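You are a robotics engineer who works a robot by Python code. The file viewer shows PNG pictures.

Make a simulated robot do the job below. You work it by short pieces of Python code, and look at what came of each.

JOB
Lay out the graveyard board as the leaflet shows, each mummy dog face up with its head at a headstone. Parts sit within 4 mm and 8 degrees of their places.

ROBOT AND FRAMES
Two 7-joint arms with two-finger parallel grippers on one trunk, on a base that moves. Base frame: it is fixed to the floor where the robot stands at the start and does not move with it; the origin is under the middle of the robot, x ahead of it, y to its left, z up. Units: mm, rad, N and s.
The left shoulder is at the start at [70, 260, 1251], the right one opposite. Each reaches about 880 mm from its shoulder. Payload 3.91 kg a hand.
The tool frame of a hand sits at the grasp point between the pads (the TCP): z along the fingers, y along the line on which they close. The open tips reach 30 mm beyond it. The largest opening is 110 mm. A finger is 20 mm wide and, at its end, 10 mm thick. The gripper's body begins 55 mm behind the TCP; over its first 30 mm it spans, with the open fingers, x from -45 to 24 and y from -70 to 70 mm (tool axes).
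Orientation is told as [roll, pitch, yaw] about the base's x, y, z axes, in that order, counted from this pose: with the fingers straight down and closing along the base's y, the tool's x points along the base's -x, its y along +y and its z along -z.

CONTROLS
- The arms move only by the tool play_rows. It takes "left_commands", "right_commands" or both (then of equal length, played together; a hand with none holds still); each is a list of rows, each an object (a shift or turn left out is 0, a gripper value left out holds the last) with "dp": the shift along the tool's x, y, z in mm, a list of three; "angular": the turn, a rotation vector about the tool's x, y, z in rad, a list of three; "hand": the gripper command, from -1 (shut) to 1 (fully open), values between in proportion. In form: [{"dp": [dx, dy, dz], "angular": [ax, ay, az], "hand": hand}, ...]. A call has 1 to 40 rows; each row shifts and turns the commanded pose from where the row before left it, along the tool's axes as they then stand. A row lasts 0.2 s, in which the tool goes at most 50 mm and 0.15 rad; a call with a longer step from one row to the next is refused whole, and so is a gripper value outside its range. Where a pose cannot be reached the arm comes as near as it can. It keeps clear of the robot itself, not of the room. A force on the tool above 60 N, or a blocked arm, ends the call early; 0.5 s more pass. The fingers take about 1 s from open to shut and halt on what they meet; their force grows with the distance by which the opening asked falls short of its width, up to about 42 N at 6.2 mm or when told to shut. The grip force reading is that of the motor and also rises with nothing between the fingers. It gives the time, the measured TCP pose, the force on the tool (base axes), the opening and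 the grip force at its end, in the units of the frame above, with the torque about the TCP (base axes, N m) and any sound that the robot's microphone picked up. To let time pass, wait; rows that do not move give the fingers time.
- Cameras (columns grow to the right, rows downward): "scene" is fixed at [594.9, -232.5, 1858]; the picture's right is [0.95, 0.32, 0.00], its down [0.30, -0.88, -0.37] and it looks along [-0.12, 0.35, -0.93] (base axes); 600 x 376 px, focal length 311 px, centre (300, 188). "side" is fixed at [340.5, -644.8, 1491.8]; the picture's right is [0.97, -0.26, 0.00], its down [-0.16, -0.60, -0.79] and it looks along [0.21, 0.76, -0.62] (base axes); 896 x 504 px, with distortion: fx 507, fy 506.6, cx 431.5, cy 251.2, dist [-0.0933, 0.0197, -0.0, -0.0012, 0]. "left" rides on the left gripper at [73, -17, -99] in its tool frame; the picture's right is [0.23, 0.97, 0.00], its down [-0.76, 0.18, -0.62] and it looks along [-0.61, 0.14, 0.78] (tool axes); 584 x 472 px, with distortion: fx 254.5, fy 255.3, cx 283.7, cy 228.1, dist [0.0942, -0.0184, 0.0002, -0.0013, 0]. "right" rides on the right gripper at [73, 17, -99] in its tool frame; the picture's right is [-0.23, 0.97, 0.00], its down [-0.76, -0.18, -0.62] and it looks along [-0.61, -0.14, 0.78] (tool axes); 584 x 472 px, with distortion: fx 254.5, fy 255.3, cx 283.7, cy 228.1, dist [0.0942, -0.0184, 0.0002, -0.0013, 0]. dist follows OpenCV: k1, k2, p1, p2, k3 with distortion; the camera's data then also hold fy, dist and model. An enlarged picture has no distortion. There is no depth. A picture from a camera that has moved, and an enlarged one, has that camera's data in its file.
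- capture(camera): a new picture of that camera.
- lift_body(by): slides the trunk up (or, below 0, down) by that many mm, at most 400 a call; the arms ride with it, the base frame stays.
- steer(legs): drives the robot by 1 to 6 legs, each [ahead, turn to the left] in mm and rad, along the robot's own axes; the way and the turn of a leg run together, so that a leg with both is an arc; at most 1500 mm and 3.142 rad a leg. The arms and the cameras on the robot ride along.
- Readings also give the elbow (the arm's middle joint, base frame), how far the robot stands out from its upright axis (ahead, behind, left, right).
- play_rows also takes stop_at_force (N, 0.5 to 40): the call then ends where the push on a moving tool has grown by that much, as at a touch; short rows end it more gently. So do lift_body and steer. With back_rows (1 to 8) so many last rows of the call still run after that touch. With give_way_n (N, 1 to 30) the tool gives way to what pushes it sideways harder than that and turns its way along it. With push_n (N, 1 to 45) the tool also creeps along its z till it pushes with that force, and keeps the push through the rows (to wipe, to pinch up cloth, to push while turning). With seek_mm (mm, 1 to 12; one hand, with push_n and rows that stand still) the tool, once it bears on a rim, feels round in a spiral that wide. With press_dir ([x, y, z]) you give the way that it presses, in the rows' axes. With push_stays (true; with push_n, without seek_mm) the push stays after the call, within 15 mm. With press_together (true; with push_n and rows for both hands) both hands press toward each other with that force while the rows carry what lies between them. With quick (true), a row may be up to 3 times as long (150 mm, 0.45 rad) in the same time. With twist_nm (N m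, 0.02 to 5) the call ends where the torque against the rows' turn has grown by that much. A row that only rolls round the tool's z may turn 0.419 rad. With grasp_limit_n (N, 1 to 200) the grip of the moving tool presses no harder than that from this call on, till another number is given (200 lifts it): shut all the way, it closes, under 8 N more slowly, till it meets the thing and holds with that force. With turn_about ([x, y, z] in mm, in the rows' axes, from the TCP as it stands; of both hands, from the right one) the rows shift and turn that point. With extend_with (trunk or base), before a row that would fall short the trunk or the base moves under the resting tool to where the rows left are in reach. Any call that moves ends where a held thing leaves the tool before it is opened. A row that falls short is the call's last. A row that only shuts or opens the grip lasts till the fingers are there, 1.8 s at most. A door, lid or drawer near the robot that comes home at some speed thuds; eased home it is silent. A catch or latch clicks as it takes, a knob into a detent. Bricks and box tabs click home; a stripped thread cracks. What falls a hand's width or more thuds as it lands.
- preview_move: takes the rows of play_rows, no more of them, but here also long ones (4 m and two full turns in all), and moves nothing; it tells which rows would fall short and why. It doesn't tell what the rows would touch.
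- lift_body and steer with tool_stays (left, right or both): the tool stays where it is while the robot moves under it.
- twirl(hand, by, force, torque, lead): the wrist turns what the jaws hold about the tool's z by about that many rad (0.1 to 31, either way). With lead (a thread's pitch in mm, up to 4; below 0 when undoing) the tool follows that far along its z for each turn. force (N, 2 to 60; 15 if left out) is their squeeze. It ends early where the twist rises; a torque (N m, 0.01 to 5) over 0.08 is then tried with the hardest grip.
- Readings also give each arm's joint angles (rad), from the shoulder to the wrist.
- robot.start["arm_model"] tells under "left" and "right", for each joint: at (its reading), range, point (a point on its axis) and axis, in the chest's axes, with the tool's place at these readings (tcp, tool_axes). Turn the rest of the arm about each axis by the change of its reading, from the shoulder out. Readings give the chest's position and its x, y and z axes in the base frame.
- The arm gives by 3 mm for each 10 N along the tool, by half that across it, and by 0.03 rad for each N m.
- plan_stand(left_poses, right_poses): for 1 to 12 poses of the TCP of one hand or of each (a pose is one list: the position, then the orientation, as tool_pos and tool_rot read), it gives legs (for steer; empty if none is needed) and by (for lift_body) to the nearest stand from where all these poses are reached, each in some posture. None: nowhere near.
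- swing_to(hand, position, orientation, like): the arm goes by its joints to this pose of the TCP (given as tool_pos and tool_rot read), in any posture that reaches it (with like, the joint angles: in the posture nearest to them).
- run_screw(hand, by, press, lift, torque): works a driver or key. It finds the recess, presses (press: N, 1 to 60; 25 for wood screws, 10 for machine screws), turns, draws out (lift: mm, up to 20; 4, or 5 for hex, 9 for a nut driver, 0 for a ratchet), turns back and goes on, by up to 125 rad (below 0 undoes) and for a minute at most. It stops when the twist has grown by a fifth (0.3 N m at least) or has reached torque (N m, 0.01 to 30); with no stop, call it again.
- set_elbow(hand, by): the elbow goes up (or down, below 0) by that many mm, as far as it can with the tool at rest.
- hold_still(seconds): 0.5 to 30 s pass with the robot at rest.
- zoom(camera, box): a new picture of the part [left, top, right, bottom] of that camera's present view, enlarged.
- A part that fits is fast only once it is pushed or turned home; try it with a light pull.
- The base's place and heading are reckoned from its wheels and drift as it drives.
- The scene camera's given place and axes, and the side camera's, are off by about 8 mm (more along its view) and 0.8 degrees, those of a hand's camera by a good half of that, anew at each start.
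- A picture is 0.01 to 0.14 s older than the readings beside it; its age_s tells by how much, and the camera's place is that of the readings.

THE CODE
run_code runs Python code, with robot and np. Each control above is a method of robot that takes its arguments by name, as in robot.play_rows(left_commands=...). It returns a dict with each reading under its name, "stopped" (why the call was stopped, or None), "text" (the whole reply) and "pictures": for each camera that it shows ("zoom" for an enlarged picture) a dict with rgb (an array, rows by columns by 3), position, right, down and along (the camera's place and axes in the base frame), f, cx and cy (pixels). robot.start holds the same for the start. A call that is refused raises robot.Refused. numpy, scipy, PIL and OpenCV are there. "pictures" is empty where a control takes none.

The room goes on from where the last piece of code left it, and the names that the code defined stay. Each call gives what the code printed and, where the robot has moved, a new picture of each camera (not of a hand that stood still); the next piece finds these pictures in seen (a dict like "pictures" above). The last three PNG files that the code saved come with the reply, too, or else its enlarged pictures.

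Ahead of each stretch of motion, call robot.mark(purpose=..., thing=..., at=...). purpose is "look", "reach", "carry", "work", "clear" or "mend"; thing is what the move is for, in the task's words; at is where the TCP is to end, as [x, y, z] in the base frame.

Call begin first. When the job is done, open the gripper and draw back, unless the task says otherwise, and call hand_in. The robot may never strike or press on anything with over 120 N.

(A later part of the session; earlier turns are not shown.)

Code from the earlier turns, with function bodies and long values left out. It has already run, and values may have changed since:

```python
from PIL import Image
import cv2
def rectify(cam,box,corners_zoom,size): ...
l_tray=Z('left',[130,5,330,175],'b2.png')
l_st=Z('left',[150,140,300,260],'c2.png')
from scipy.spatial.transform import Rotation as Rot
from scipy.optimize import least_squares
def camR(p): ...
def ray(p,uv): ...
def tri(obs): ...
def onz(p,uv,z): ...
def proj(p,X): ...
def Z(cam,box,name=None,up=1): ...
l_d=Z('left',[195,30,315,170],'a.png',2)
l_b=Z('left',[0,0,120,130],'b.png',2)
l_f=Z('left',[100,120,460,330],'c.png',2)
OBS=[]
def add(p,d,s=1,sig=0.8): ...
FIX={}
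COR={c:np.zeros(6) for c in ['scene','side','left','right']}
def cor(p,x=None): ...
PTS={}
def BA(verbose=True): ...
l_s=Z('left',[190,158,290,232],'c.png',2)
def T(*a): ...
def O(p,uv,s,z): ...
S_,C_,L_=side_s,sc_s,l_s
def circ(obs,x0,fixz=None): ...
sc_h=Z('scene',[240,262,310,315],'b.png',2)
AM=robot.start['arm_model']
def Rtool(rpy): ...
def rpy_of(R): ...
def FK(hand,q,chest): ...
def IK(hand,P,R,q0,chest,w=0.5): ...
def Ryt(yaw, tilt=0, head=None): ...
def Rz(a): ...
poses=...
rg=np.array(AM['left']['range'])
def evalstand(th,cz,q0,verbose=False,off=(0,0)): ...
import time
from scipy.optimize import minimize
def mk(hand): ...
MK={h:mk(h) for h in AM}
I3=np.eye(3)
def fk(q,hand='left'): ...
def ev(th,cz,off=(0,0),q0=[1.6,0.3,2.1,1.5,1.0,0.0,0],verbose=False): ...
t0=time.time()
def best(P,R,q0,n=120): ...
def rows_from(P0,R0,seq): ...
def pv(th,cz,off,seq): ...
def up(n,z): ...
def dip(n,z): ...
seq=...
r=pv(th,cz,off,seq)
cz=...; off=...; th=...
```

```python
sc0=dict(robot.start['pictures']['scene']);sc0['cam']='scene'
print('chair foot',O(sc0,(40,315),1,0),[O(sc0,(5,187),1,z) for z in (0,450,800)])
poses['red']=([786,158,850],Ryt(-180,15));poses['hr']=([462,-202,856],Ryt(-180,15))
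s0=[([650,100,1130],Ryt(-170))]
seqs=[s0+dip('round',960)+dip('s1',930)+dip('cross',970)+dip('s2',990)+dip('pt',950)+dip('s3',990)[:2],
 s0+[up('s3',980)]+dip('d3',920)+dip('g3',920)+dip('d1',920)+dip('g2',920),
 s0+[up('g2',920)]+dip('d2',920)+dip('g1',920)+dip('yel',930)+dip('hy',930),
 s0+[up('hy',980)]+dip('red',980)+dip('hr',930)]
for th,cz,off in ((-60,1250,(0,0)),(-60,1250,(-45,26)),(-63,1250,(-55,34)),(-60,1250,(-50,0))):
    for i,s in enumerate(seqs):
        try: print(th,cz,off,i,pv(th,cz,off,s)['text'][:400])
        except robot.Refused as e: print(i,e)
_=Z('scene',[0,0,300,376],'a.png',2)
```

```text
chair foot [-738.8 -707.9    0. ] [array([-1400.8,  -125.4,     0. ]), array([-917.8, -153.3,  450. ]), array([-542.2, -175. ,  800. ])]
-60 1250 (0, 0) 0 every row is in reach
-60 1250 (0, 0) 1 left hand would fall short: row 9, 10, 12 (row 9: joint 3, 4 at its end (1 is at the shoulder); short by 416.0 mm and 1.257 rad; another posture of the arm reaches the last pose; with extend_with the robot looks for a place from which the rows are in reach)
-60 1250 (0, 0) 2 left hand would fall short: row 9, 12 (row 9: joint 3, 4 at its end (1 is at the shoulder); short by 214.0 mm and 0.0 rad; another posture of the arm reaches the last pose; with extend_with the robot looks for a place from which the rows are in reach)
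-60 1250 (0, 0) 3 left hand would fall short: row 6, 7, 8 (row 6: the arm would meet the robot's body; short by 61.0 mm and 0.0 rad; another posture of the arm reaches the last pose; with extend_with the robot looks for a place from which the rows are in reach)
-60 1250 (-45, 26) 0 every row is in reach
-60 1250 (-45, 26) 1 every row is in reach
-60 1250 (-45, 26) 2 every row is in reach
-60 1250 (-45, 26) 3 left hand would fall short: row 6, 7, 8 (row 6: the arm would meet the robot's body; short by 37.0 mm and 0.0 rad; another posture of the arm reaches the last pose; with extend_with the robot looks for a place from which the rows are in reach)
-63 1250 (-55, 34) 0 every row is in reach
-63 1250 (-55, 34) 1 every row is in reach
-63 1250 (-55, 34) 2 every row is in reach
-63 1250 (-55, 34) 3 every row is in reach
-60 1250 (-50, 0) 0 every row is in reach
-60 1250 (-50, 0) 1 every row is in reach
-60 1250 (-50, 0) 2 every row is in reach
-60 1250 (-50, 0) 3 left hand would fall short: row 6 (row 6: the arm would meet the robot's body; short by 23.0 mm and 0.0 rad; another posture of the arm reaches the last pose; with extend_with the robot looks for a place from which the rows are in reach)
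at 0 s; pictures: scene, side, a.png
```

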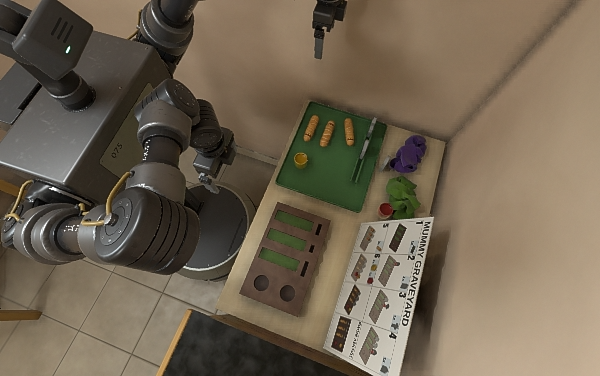

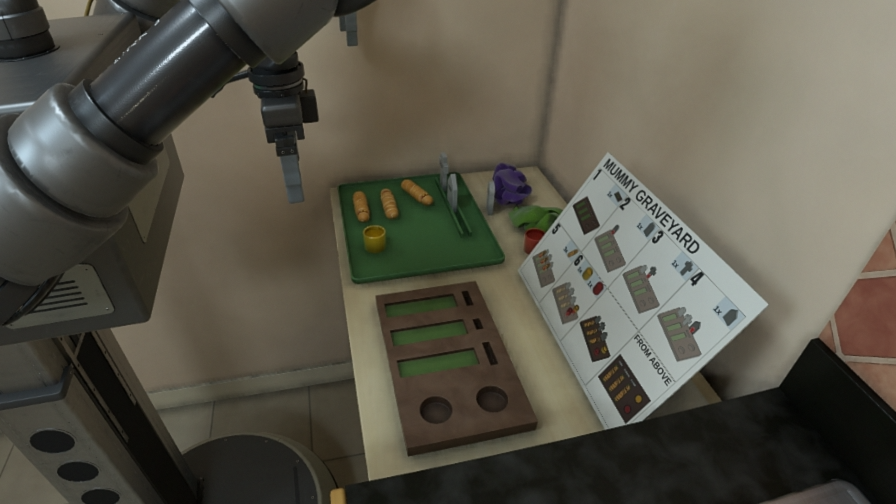

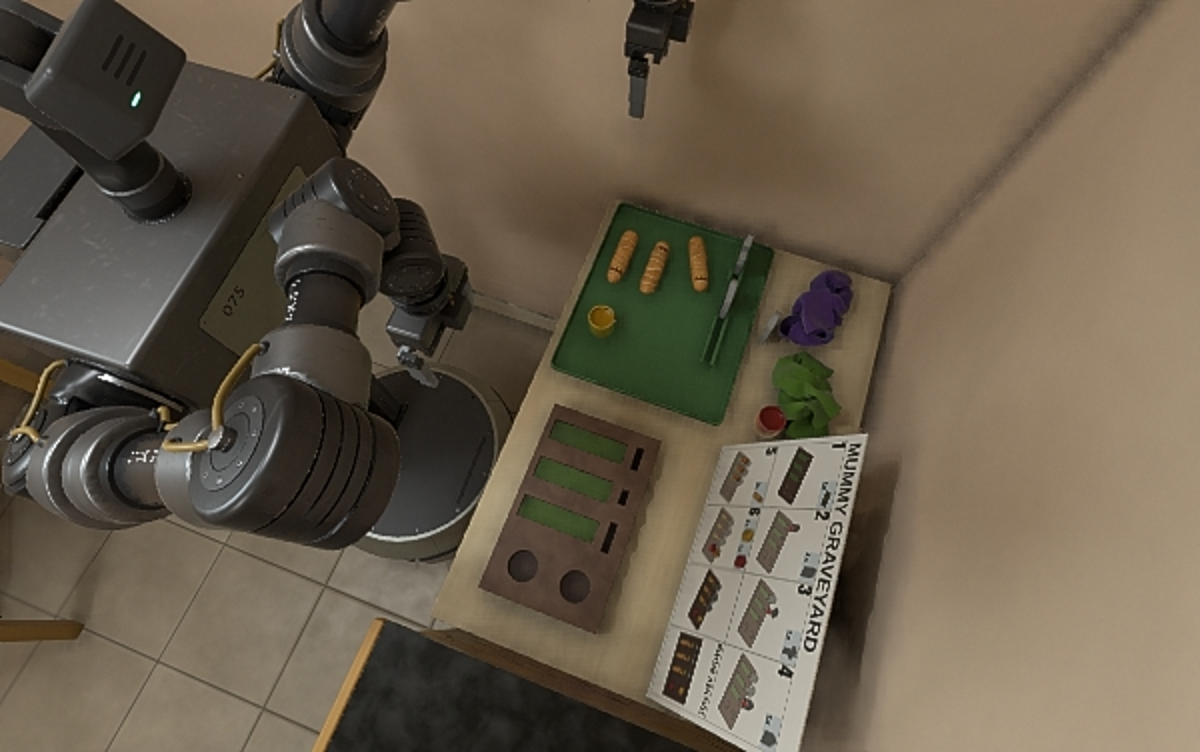

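```python
robot.mark(purpose='reach',thing='round headstone (take the stand from which parts and board are in reach)',at=[547,-172,1234])
last=robot.steer(legs=[[-68,-1.10]])
print(last['text'])
```

```text
time_s: 3.3
left_tool_pos: [551.7, -164.7, 1233.5]
left_tool_rot: [-0.001, 0.0, -1.087]
left_force: [0.6, 0.1, 0.2]
left_ft_torque: [0.01, 0.02, 0.01]
left_grip_width: 109.8
left_grasp_force: 0.0
left_joint angles: [2.532, -0.126, 2.143, 1.826, 0.904, 0.82, 3.011]
left_elbow: [298.0, -121.7, 1551.0]
right_tool_pos: [107.9, -239.6, 1154.1]
right_tool_rot: [0.0, 0.0, -1.088]
right_force: [-0.5, 0.0, -0.8]
right_ft_torque: [0.04, 0.0, -0.01]
right_grip_width: 109.9
right_grasp_force: 0.0
right_joint angles: [2.142, -0.037, -1.499, 2.14, -1.274, 0.497, -2.438]
right_elbow: [-63.4, -408.7, 1459.0]
trunk travel left (down, up): [-761.0, 179.0]
robot x, y, heading: [-56.3, 35.4, -1.083]
stands out: [506.0, 284.0, 514.0, 323.0]
chest position: [-54.1, 34.0, 1250.5]
chest axes: [[0.4653, -0.8851, -0.0004], [0.8851, 0.4653, -0.0007], [0.0008, -0.0001, 1.0]]
at 3 s; pictures: scene, right, left, side
```

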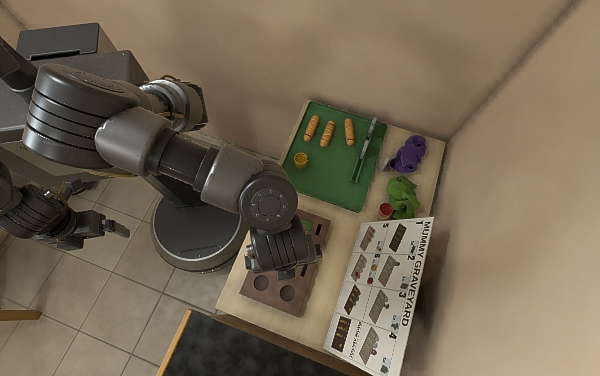

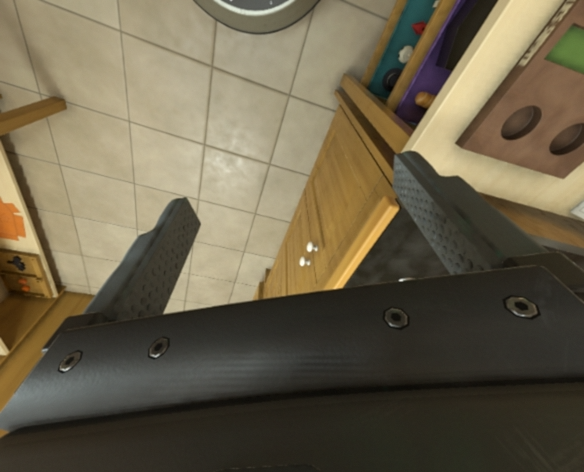

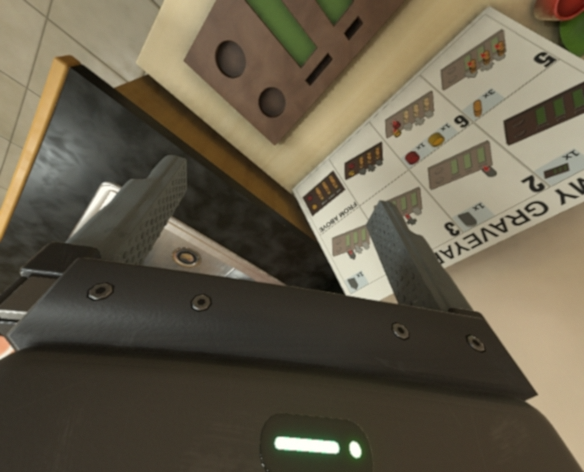

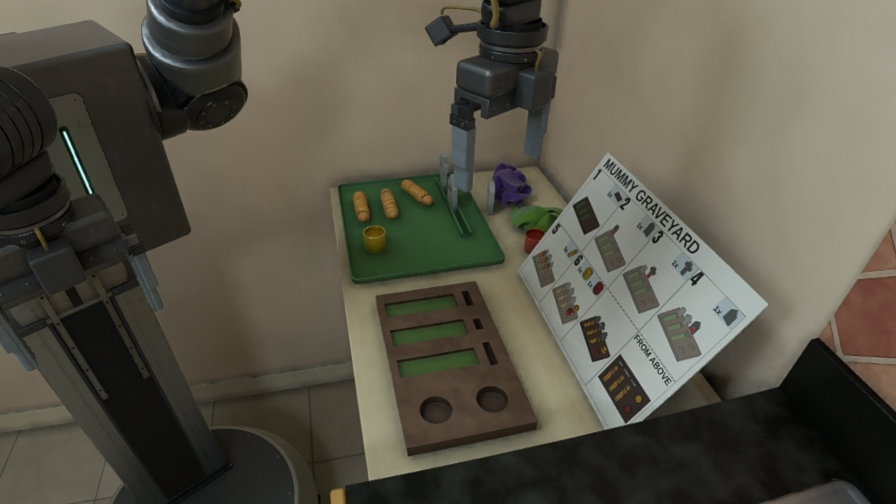

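```python
for k,p,uv,s in OBS: p['pre']=True
for p in (l_s,l_st,l_tray,l_d,l_b,l_f): p['pre']=True
st1=last
l_b2=Z('left',[170,0,400,150],'a.png',2)
r_b2=Z('right',[440,10,584,190],'b.png',2)
side_f2=Z('side',[420,10,580,205],'c.png',2)
print({k:v for k,v in l_b2.items() if k!='rgb'})
```

```text
{'position': array([ 502. , -108.9, 1331.8]), 'right': array([0.756, 0.655, 0.   ]), 'down': array([ 0.512, -0.592,  0.622]), 'along': array([ 0.407, -0.47 , -0.783]), 'f': 662.5, 'cx': 288.1, 'cy': 600.7, 'age_s': 0.092, 'cam': 'left'}
at 3 s; pictures: a.png, b.png, c.png
```

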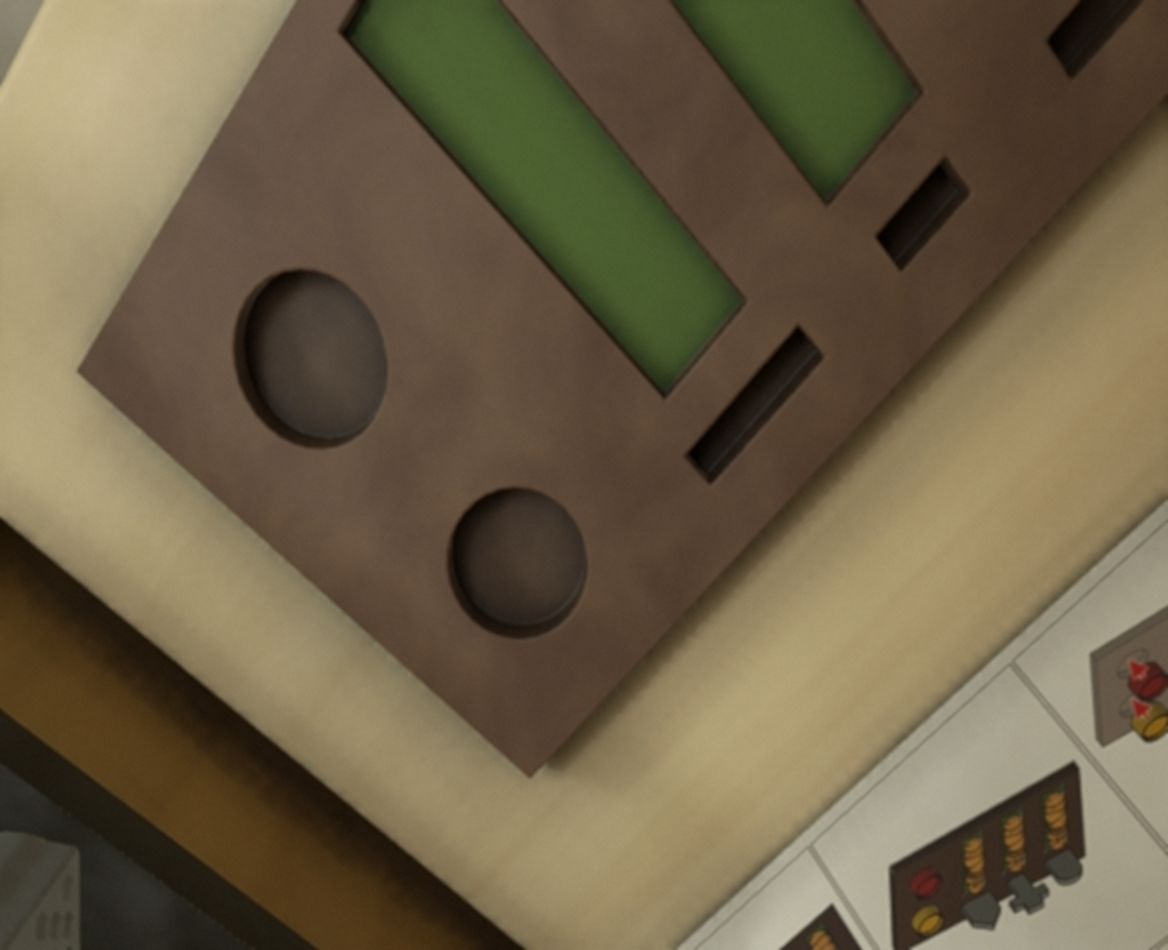

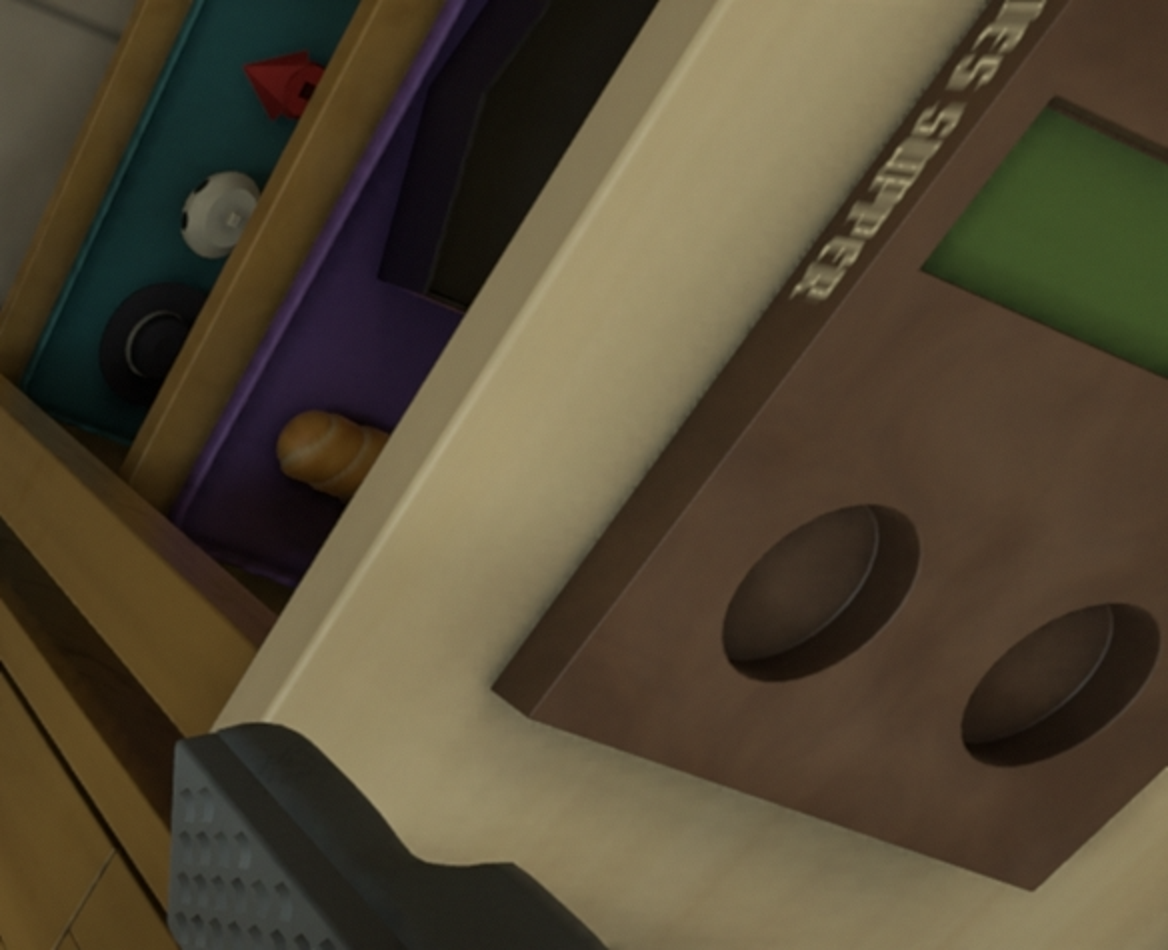

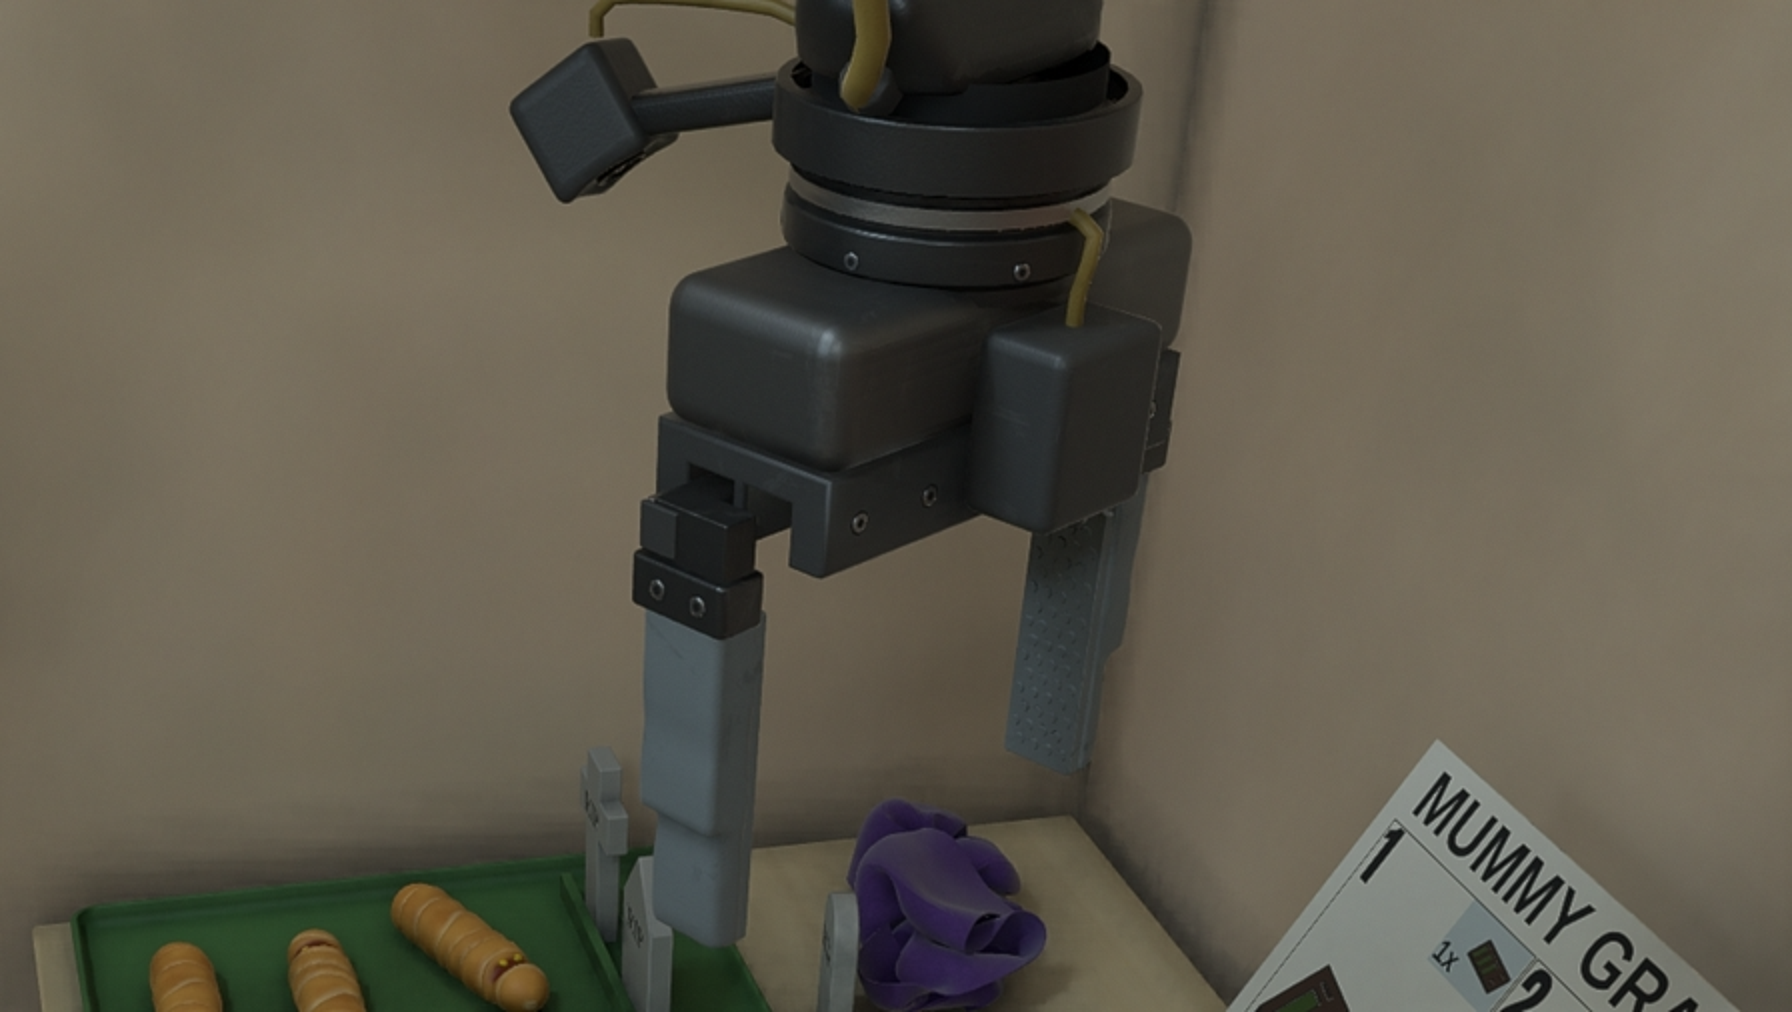

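```python
_=Z('left',[295,130,400,225],'a2.png',2)
_=Z('left',[375,15,530,175],'b2.png',2)
sc_f2=Z('scene',[235,215,330,295],'c2.png',2)
```

```text
at 3 s; pictures: a2.png, b2.png, c2.png
```

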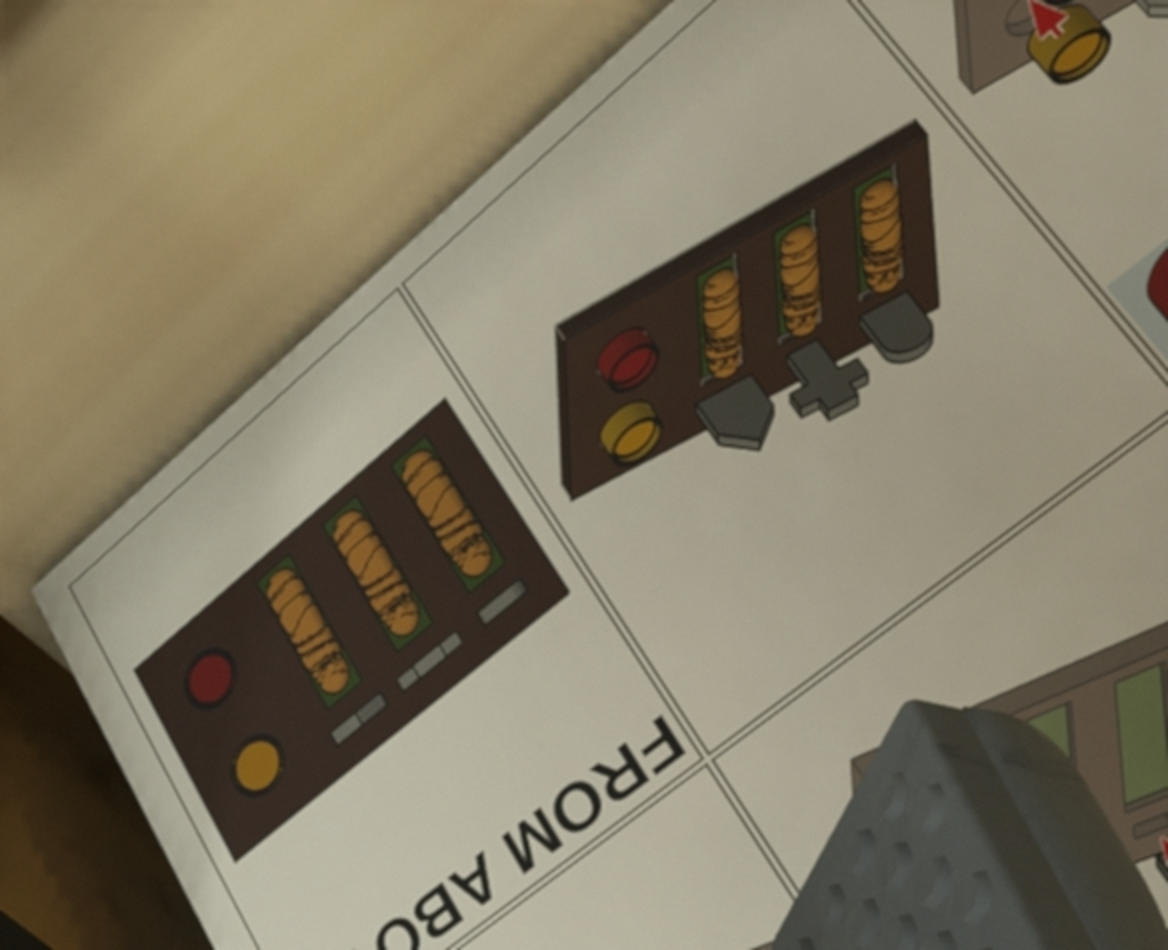

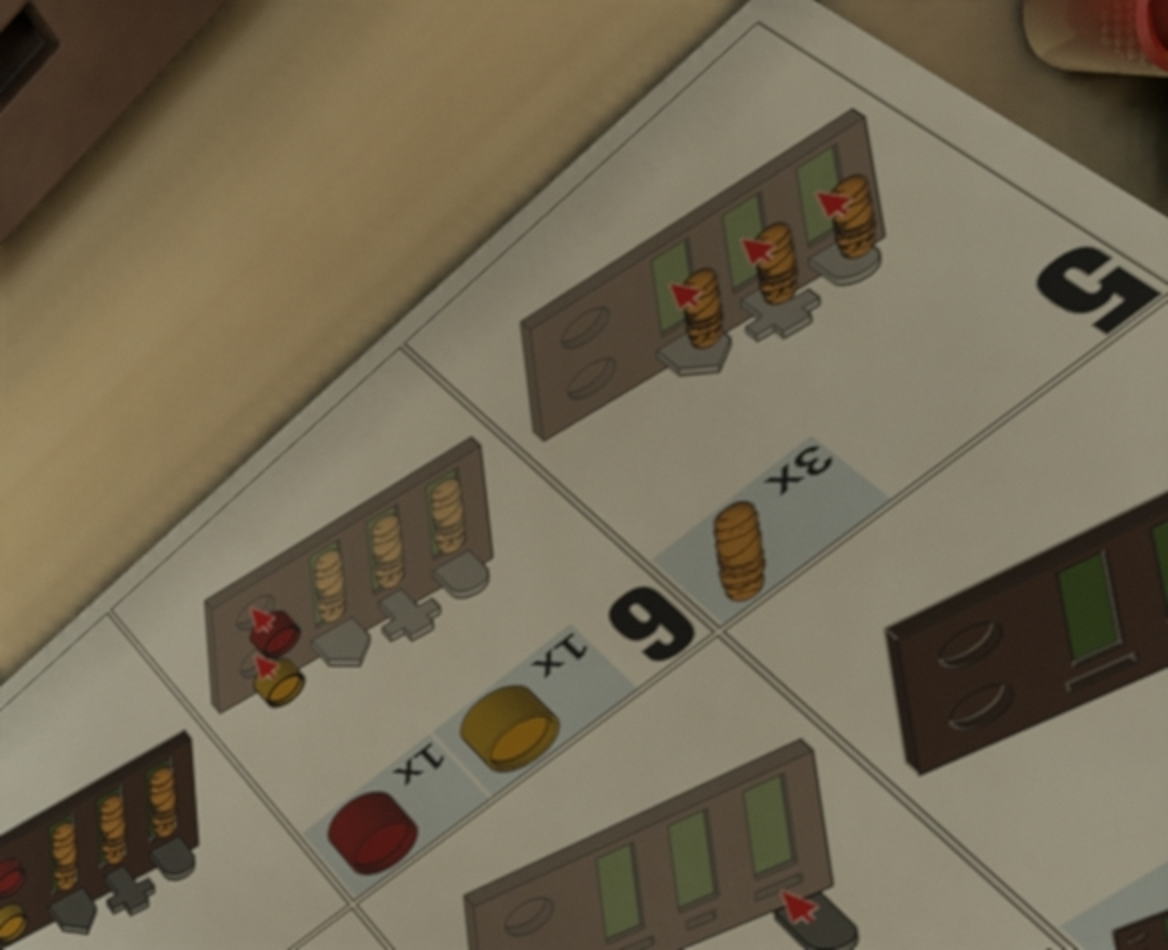

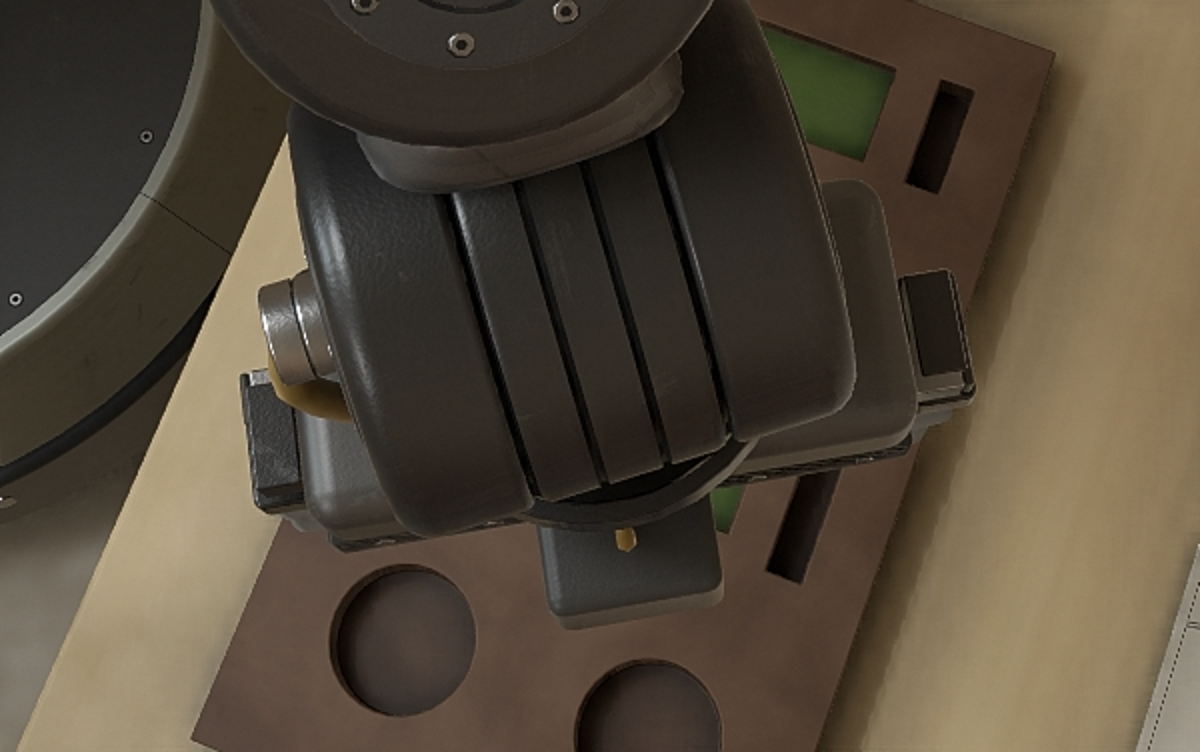

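```python
add(l_b2,{'Bd':(77,370),'Bc':(531,778),'Bg3d':(339,33),'Bg3c':(666,399),'Bg3b':(747,299),'Bg2c':(828,206),'Bg2b':(923,93),
 'Bs3d':(685,455),'Bs3c':(711,485),'Bs3a':(800,325),'Bs3b':(825,356),'Bs2d':(876,237),'Bs2c':(901,270),'Bs2a':(946,157),'Bs2b':(971,191),'Bs1d':(1047,42),'Bs1c':(1072,79)},2)
add(r_b2,{'Bd':(531,717),'Td':(491,689),'Bc':(1033,891),'Bg3d':(919,269),'Bg3a':(1055,95)},2)
add(sc_h,{'Bd':(88,448)},2)
G=np.zeros(3)
def toW(P,g=None):
    g=G if g is None else g
    return Rz(g[2])@np.array(P,float)+np.r_[g[:2],0]
def toR(P): return Rz(G[2]).T@(np.array(P,float)-np.r_[G[:2],0])
def ispost(p): return p['cam'] in('left','right') and not p.get('pre')
def cor(p):
    x=COR[p['cam']]; R=camR(p); P=np.array(p['position'],float)
    if ispost(p): R=Rz(G[2])@R; P=toW(P)
    R2=R@Rot.from_rotvec(x[3:]).as_matrix()
    q=dict(p); q['position']=P+R@x[:3]; q['right'],q['down'],q['along']=R2.T
    return q
def toolpose(r):
    return np.array(r['left_tool_pos']),Rtool(r['left_tool_rot'])
def fkpose(r):
    p,R,_,_=fk(np.array(r['left_joint angles']));C=np.array(r['chest axes']).T
    return C@p+np.array(r['chest position']),C@R
print(toolpose(st1)[0],fkpose(st1)[0],rpy_of(fkpose(st1)[1]))
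for r,p in ((robot.start,l_b),(st1,l_b2)):
    P,R=toolpose(r); print('cam in tool',R.T@(p['position']-P),'\n',R.T@camR(p))
P,R=toolpose(st1)
FIXP={'Lf2':(P+R@[0,-60,30],2),'Lf3':(P+R@[0,55,30],2)}
for n,v in FIXP.items(): print(n,proj(cor(side_f2),v[0])*2)
P0,R0=toolpose(robot.start)
print(proj(cor(l_f),[P0+R0@v for v in ([10,-55,30],[-10,-55,30],[10,55,30],[-10,55,30])])*2)
add(side_f2,{'Lf2':(700,928),'Lf3':(1040,763)},2,2)
def BA(verbose=True):
    global G
    names=sorted({o[0] for o in OBS}); cams=list(COR)
    X0=[]
    for n in names:
        ob=[(cor(p),uv) for k,p,uv,s in OBS if k==n]
        X0.append(PTS[n] if n in PTS else FIX[n][0] if n in FIX else FIXP[n][0] if n in FIXP else tri(ob)[0])
    idx={n:i for i,n in enumerate(names)}
    key=lambda p:(p['cam'],)+tuple(np.round(p['position'],0))
    st=sorted({key(p) for k,p,uv,s in OBS if p['cam'] in('left','right')})
    sid=np.array([st.index(key(p)) if p['cam'] in('left','right') else len(st) for k,p,uv,s in OBS])
    Rs0=np.array([camR(p) for k,p,uv,s in OBS]); Ps0=np.array([p['position'] for k,p,uv,s in OBS]); ci=np.array([cams.index(p['cam']) for k,p,uv,s in OBS]); pi=np.array([idx[k] for k,p,uv,s in OBS])
    post=np.array([ispost(p) for k,p,uv,s in OBS])
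    xy=[]
    for k,p,uv,s in OBS:
        d=camR(p).T@ray(p,uv)[1]; xy.append(d[:2]/d[2])
    xy=np.array(xy); w=np.array([p['f']/s for k,p,uv,s in OBS])
    nb=[idx[n] for n in names if n[0]=='B']; nt=[idx[n] for n in names if n[0]=='T']
    ns=len(st)
    def unpack(x): return x[:24].reshape(4,6),x[24:29],x[29:29+6*ns].reshape(-1,6),x[29+6*ns:].reshape(-1,3)
    def rep(x):
        C,zz,S,X=unpack(x); S=np.vstack([S,np.zeros(6)]); g=zz[2:]
        Rs=Rs0.copy();Ps=Ps0.copy();Rg=Rz(g[2]);Rs[post]=Rg@Rs[post];Ps[post]=Ps[post]@Rg.T+np.r_[g[:2],0]
        c=np.einsum('nij,ni->nj',Rs,X[pi]-Ps-S[sid,:3])-C[ci,:3]
        c=Rot.from_rotvec(C[ci,3:]+S[sid,3:]).inv().apply(c)
        return (c[:,:2]/c[:,2:]-xy)*w[:,None]
    def f(x):
        C,zz,S,X=unpack(x)
        r=[rep(x).ravel(),zz[2:]/np.array([5,5,.02])]
        for i,c in enumerate(cams):
            k=1 if c in('scene','side') else 0.55
            r.append(C[i]/(np.array([5,5,9,.009,.009,.009])*k))
        r.append((S/np.array([.6,.6,.6,.001,.001,.001])).ravel())
        r.append((X[nb,2]-zz[0])/0.1); r.append((X[nt,2]-zz[1])/0.5)
        for n,(P,s) in FIX.items():
            if n in idx: r.append((X[idx[n]]-P)/s)
        for n,(P,s) in FIXP.items():
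            if n in idx: r.append((X[idx[n]]-toW(P,zz[2:]))/s)
        return np.concatenate(r)
    x0=np.r_[np.concatenate([COR[c] for c in cams]),PTS['Ba'][2],PTS['Ta'][2],G,np.zeros(6*ns),np.ravel(X0)]
    s=least_squares(f,x0,x_scale='jac',max_nfev=30)
    s=least_squares(f,s.x,x_scale='jac',loss='soft_l1',f_scale=2.5,max_nfev=30)
    C,zz,S,X=unpack(s.x); G=zz[2:].copy()
    for i,c in enumerate(cams): COR[c]=C[i].copy()
    for n in names: PTS[n]=X[idx[n]].copy()
    e=np.linalg.norm(rep(s.x),axis=1)
    sd=np.sqrt(np.diag(np.linalg.pinv(s.jac.T@s.jac)))
    print('rms',np.sqrt((e**2).mean()),'z,G',zz,sd[24:29],'yaw deg',np.degrees(G[2]))
    for i,c in enumerate(cams): print(c,COR[c][:3],np.degrees(COR[c][3:]),unpack(sd)[0][i,:3])
    print('stands',np.round(S[:,:3],1).tolist())
    for o,ee in zip(OBS,e):
        if ee>2.5: print('  out',o[0],o[1]['cam'],round(ee,1))
    for n in FIXP:
        if n in idx: print(n,PTS[n]-toW(FIXP[n][0]))
    for n in ('Bs1','Bs2','Bs3','Bg1','Bg2','Bg3'): print(n,'robot frame',toR(ctr(n)))
    return zz
def ctr(n): return np.mean([PTS[n+k] for k in 'abcd'],0)
zz=BA()
```

```text
[ 551.7 -164.7 1233.5] [ 551.109 -164.556 1232.986] [ 0.     0.001 -1.086]
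cam in tool [ 73.7 -16.6 -96.9] 
 [[ 0.226 -0.761 -0.608]
 [ 0.974  0.176  0.142]
 [-0.001 -0.625  0.781]]
cam in tool [ 72.514 -18.14  -98.282] 
 [[ 0.228 -0.763 -0.605]
 [ 0.974  0.178  0.143]
 [-0.001 -0.622  0.783]]
Lf2 [[710.254 931.797]]
Lf3 [[1044.189  766.121]]
[[267.149 250.681]
 [267.877 358.121]
 [908.969 385.533]
 [861.73  472.901]]
rms 0.7678614294821143 z,G [827.603 803.874  -0.816   2.856  -0.002] [2.257 2.458 1.807 2.418 0.002] yaw deg -0.13204395162070964
scene [  2.82    8.257 -10.713] [-0.137  0.726  0.614] [3.031 2.825 3.586]
side [-3.126  2.92   8.403] [ 0.542  0.132 -0.299] [2.551 1.954 3.852]
left [ 0.687 -0.707 -3.749] [ 0.059 -0.215 -0.106] [1.831 1.764 1.63 ]
right [ 0.146 -0.901  4.469] [-0.101  0.104 -0.426] [1.64  1.706 1.494]
stands [[0.1, 0.1, 0.1], [-0.2, 0.1, -0.0], [0.2, -0.0, 0.1], [-0.1, -0.1, -0.2]]
  out Bc scene 3.0
  out Yc side 2.5
Lf2 [-0.43   0.056 -0.152]
Lf3 [ 0.465 -0.23   0.02 ]
Bs1 robot frame [592.222  20.267 827.628]
Bs2 robot frame [589.519 -49.295 827.601]
Bs3 robot frame [ 586.775 -119.024  827.612]
Bg1 robot frame [502.807  23.592 827.601]
Bg2 robot frame [500.005 -45.923 827.595]
Bg3 robot frame [ 497.264 -115.585  827.603]
at 3 s; pictures: none, as the robot has not moved
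```

```python
from scipy.spatial.transform import Slerp
def hv(w): return 2*w/110-1
CMD={'P':(toolpose(st1)[0]+fkpose(st1)[0])/2,'R':Rtool([0,0,-1.0865]),'yaw':np.degrees(-1.0865),'tilt':0.,'w':110}
def path(wps,yaw=None,tilt=None,w=None,vmax=42,rad=45,turn=(0,1),wspan=(0,0.8),amax=0.14,ease=0.25,nmin=1):
    # wps in robot (reported) frame; corners rounded; yaw/tilt blended over the part 'turn' of the way
    P=[CMD['P']]+[np.array(p,float) for p in wps]; pts=[P[0]]
    rads=rad if isinstance(rad,(list,tuple)) else [rad]*len(P)
    for i in range(1,len(P)-1):
        a,b=P[i-1]-P[i],P[i+1]-P[i];la,lb=np.linalg.norm(a),np.linalg.norm(b);r_=rads[i-1]
        A=P[i]+a/la*min(r_,la*(0.95 if i==1 else .5));B=P[i]+b/lb*min(r_,lb*(0.95 if i==len(P)-2 else .5))
        for t in np.linspace(0,1,12): pts.append((1-t)**2*A+2*t*(1-t)*P[i]+t*t*B)
    pts.append(P[-1]);pts=np.array(pts);s=np.r_[0,np.cumsum(np.linalg.norm(np.diff(pts,axis=0),axis=1)+1e-9)]
    y0,t0=CMD['yaw'],CMD['tilt'];y1=y0 if yaw is None else yaw;t1=t0 if tilt is None else tilt
    u=np.linspace(0,1,800);X=np.c_[[np.interp(u*s[-1],s,pts[:,k]) for k in range(3)]].T
    f=np.clip((u-turn[0])/(turn[1]-turn[0]),0,1);f=0.6*f+0.4*(3*f*f-2*f**3)
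    cost=np.maximum(np.linalg.norm(np.diff(X,axis=0),axis=1)/vmax,np.diff(f)*np.radians(np.hypot(y1-y0,t1-t0))/amax)+1e-9
    c=np.r_[0,np.cumsum(cost)];n=max(nmin,int(np.ceil(c[-1]/(1-ease))))
    tt=np.linspace(0,1,1001);v=np.clip(np.minimum(tt,1-tt)/max(ease,1e-6),0,1);pr=np.cumsum(v);pr/=pr[-1]
    seq=[]
    for k in range(1,n+1):
        uu=np.interp(np.interp(k/n,tt,pr)*c[-1],c,u);ff=np.interp(uu,u,f)
        h=None
        if w is not None and uu>=wspan[0]: h=hv(w)
        seq.append((np.array([np.interp(uu,u,X[:,j]) for j in range(3)]),Ryt(y0+(y1-y0)*ff,t0+(t1-t0)*ff),h))
    return seq,y1,t1
def show(r):
    P,R=toolpose(r)
    print('t',r['time_s'],'stopped',r['stopped'],'| pos',P,'fk',np.round(fkpose(r)[0],1),'cmd',np.round(CMD['P'],1),'rot err deg',np.degrees(Rot.from_matrix(R@CMD['R'].T).as_rotvec()).round(2))
    print('  F',r['left_force'],'T',r['left_ft_torque'],'w',r['left_grip_width'],'gf',r['left_grasp_force'],'q',r['left_joint angles'],'elbow',r['left_elbow'],'chest',r['chest position'])
    extra=[l for l in r['text'].split('\n') if l.split(':')[0] not in robot.start]
    if extra: print('  ',extra)
def go(wps,dry=False,kw={},**k):
    global last
    seq,y1,t1=path(wps,**k);rows=rows_from(CMD['P'],CMD['R'],seq)
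    assert len(rows)<=40,len(rows)
    t=robot.preview_move(left_commands=rows)['text']
    if dry or 'every row' not in t:
        print(len(rows),'rows;',t)
        if dry: return
        raise RuntimeError('not in reach')
    last=robot.play_rows(left_commands=rows,**kw)
    CMD.update(P=seq[-1][0],R=seq[-1][1],yaw=y1,tilt=t1)
    show(last)
    if last['stopped']: CMD['P']=(toolpose(last)[0]+fkpose(last)[0])/2
    return last
def outline(kind):
    if kind=='round':
        w,H=SD['round'];a=np.linspace(0,np.pi,13)
        return np.array([(w/2,0)]+[(w/2*np.cos(t),H-w/2+w/2*np.sin(t)) for t in a]+[(-w/2,0)])
    if kind=='pt':
        w,H=SD['pt'];return np.array([(w/2,0),(w/2,63),(0,H),(-w/2,63),(-w/2,0)])
    w,H=SD['cross'];a=28.7
    return np.array([(w/2,0),(w/2,59),(a,59),(a,81),(w/2,81),(w/2,H),(-w/2,H),(-w/2,81),(-a,81),(-a,59),(-w/2,59),(-w/2,0)])
SD={'round':(39.2,86),'pt':(49.3,92),'cross':(25.3,98.6)}
def stone(kind,foot,yaw,R=None):
    o=outline(kind);R=Rz(np.radians(yaw)) if R is None else R
    fs=[np.c_[np.full(len(o),t),o]@R.T+foot for t in(-5.55,5.55)]
    return [np.vstack([f,f[:1]]) for f in fs]+[np.array([a,b]) for i,(a,b) in enumerate(zip(*fs)) if kind!='round' or i in(0,len(o)-1)]
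def overlay(p,polys,name,up=2,gain=1.5):
    im=np.clip(np.array(Image.fromarray(p['rgb']).resize((p['rgb'].shape[1]*up,p['rgb'].shape[0]*up),Image.BICUBIC))*gain,0,255).astype(np.uint8)
    for pl in polys:
        uv=proj(cor(p),pl)*up-0.5
        cv2.polylines(im,[np.round(uv*16).astype(np.int32)],False,(255,0,255),1,cv2.LINE_AA,4)
    Image.fromarray(im).save(name)
d=T((S_,(1136,921),2),(C_,(585,673),2),(L_,(162,485),2))[0];a_=T((S_,(1113,808),2),(L_,(343,557),2))[0]
yr=np.degrees(np.arctan2(-(a_-d)[0],(a_-d)[1]));footR=(a_+d)/2+Rz(np.radians(yr))@[5.55,0,0];print(footR,yr)
for p,n in((S_,'a.png'),(C_,'b.png'),(L_,'c.png')): overlay(p,stone('round',footR,yr),n,up=1 if p is S_ else 2)
go([[690,150,1090],toR([footR[0],footR[1],990]),toR([footR[0],footR[1],945])],yaw=-270+yr,w=40,turn=(0,0.93),ease=0.12,rad=[150,40],dry=True)
```

```text
[751.382 329.694 802.7  ] -14.14462123182154
33 rows; every row is in reach
at 3 s; pictures: scene, side, a.png, b.png, c.png
```

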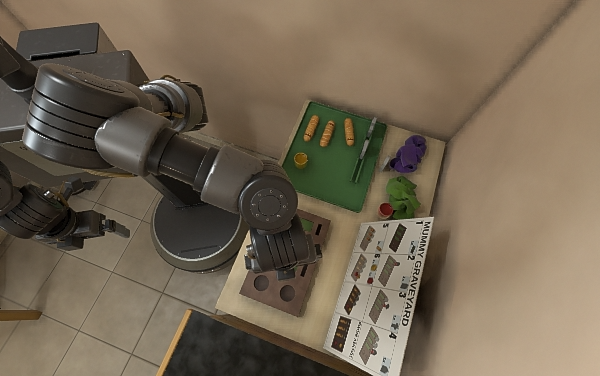

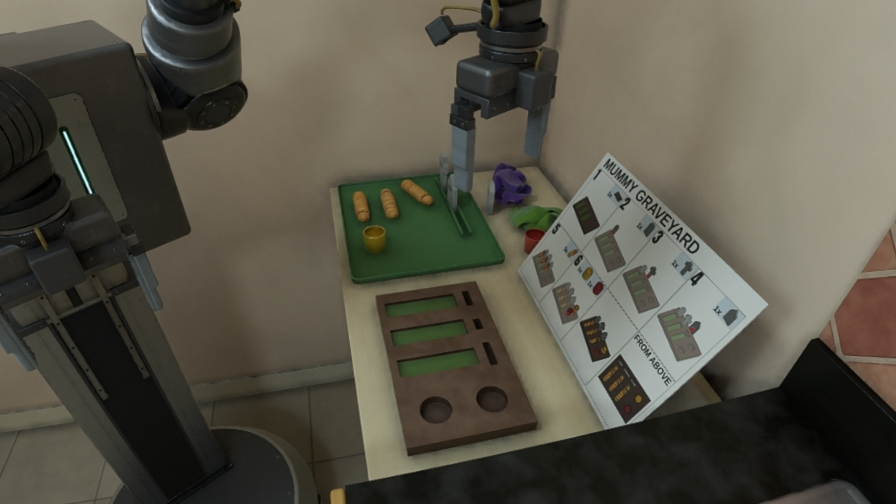

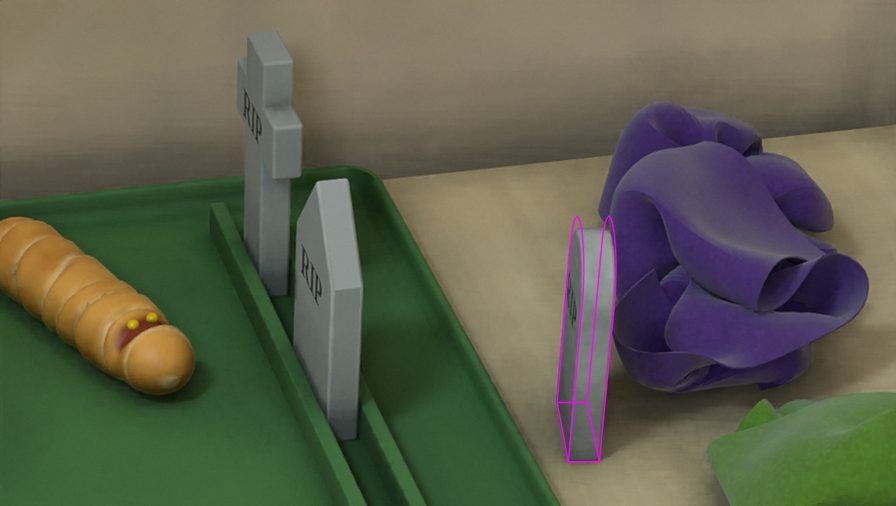

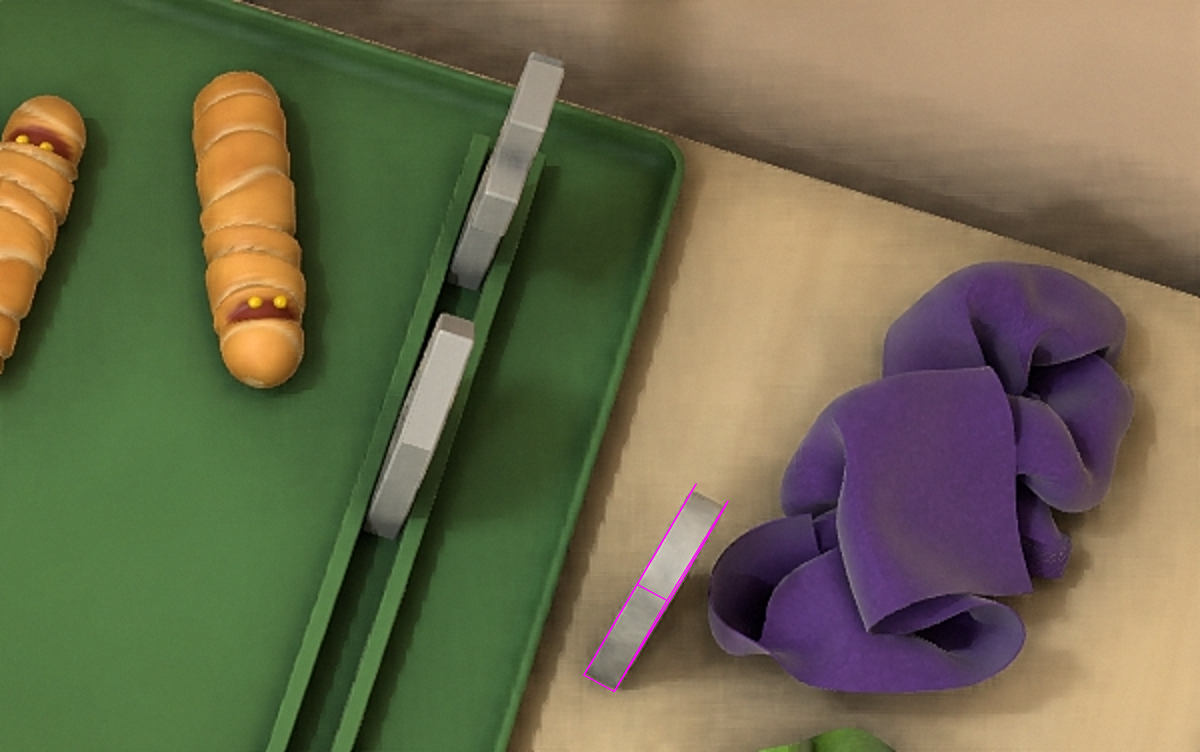

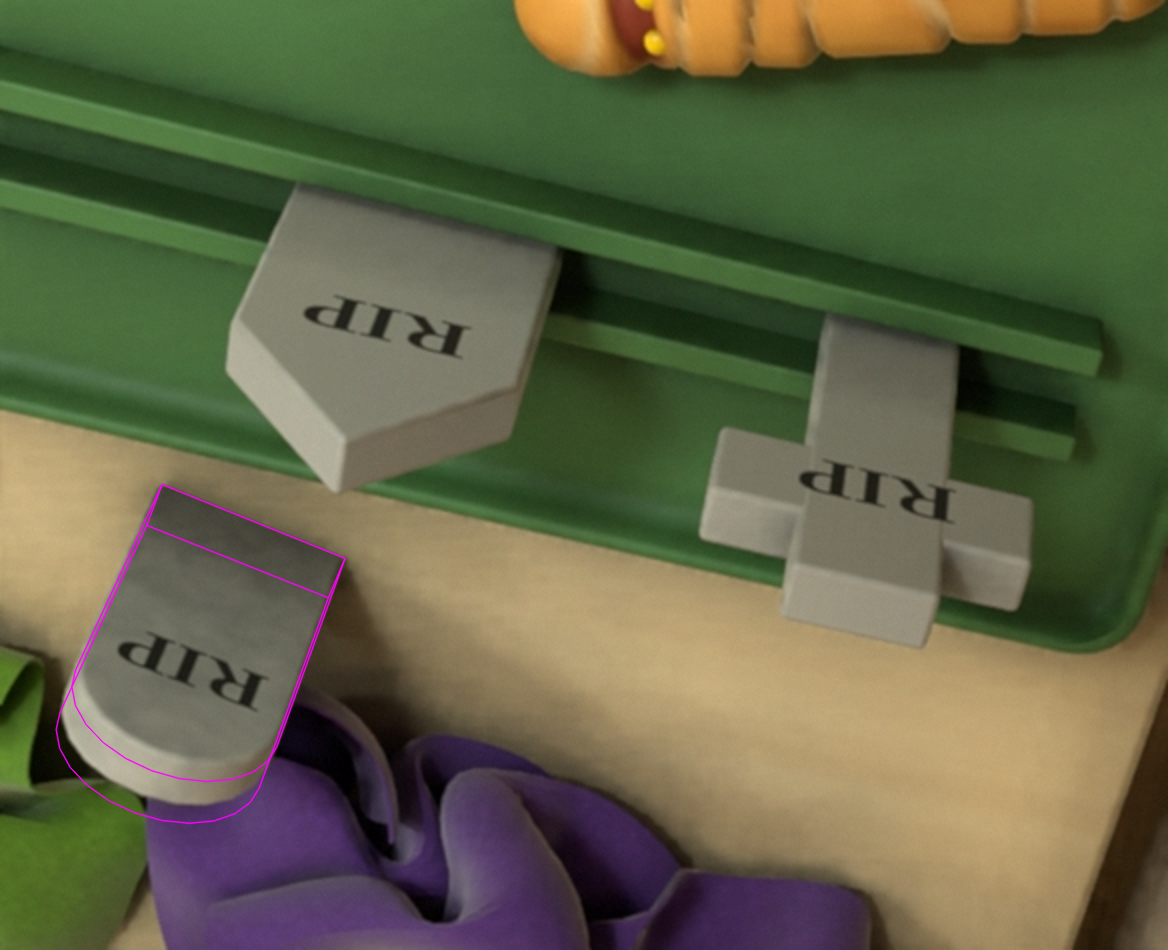

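```python
SD['round']=(39.2,81)
gR=toR([footR[0],footR[1],880])
robot.mark(purpose='reach',thing='round headstone',at=[float(v) for v in gR])
go([[690,150,1090],[gR[0],gR[1],985],[gR[0],gR[1],928]],yaw=-270+yr,w=40,turn=(0,0.93),ease=0.12,rad=[150,40])
l_3=Z('left',[150,60,420,280],'a.png',2)
side_3=Z('side',[420,110,560,225],'b.png',2)
```

```text
t 10.2 stopped None | pos [749.6 328.  927.7] fk [750.4 328.3 927.1] cmd [751.4 328.6 928. ] rot err deg [ 0.15 -0.1  -0.05]
  F [-0.3, 1.1, 0.1] T [0.0, -0.01, 0.01] w 39.6 gf 0.0 q [1.894, 1.216, 1.894, 0.986, 1.08, 0.428, -1.452] elbow [580.2, 168.7, 1275.6] chest [-54.6, 34.1, 1250.1]
   ["left joints allow a turn about the tool's z of: [1.745, -5.236]"]
at 10 s; pictures: scene, left, side, a.png, b.png
```

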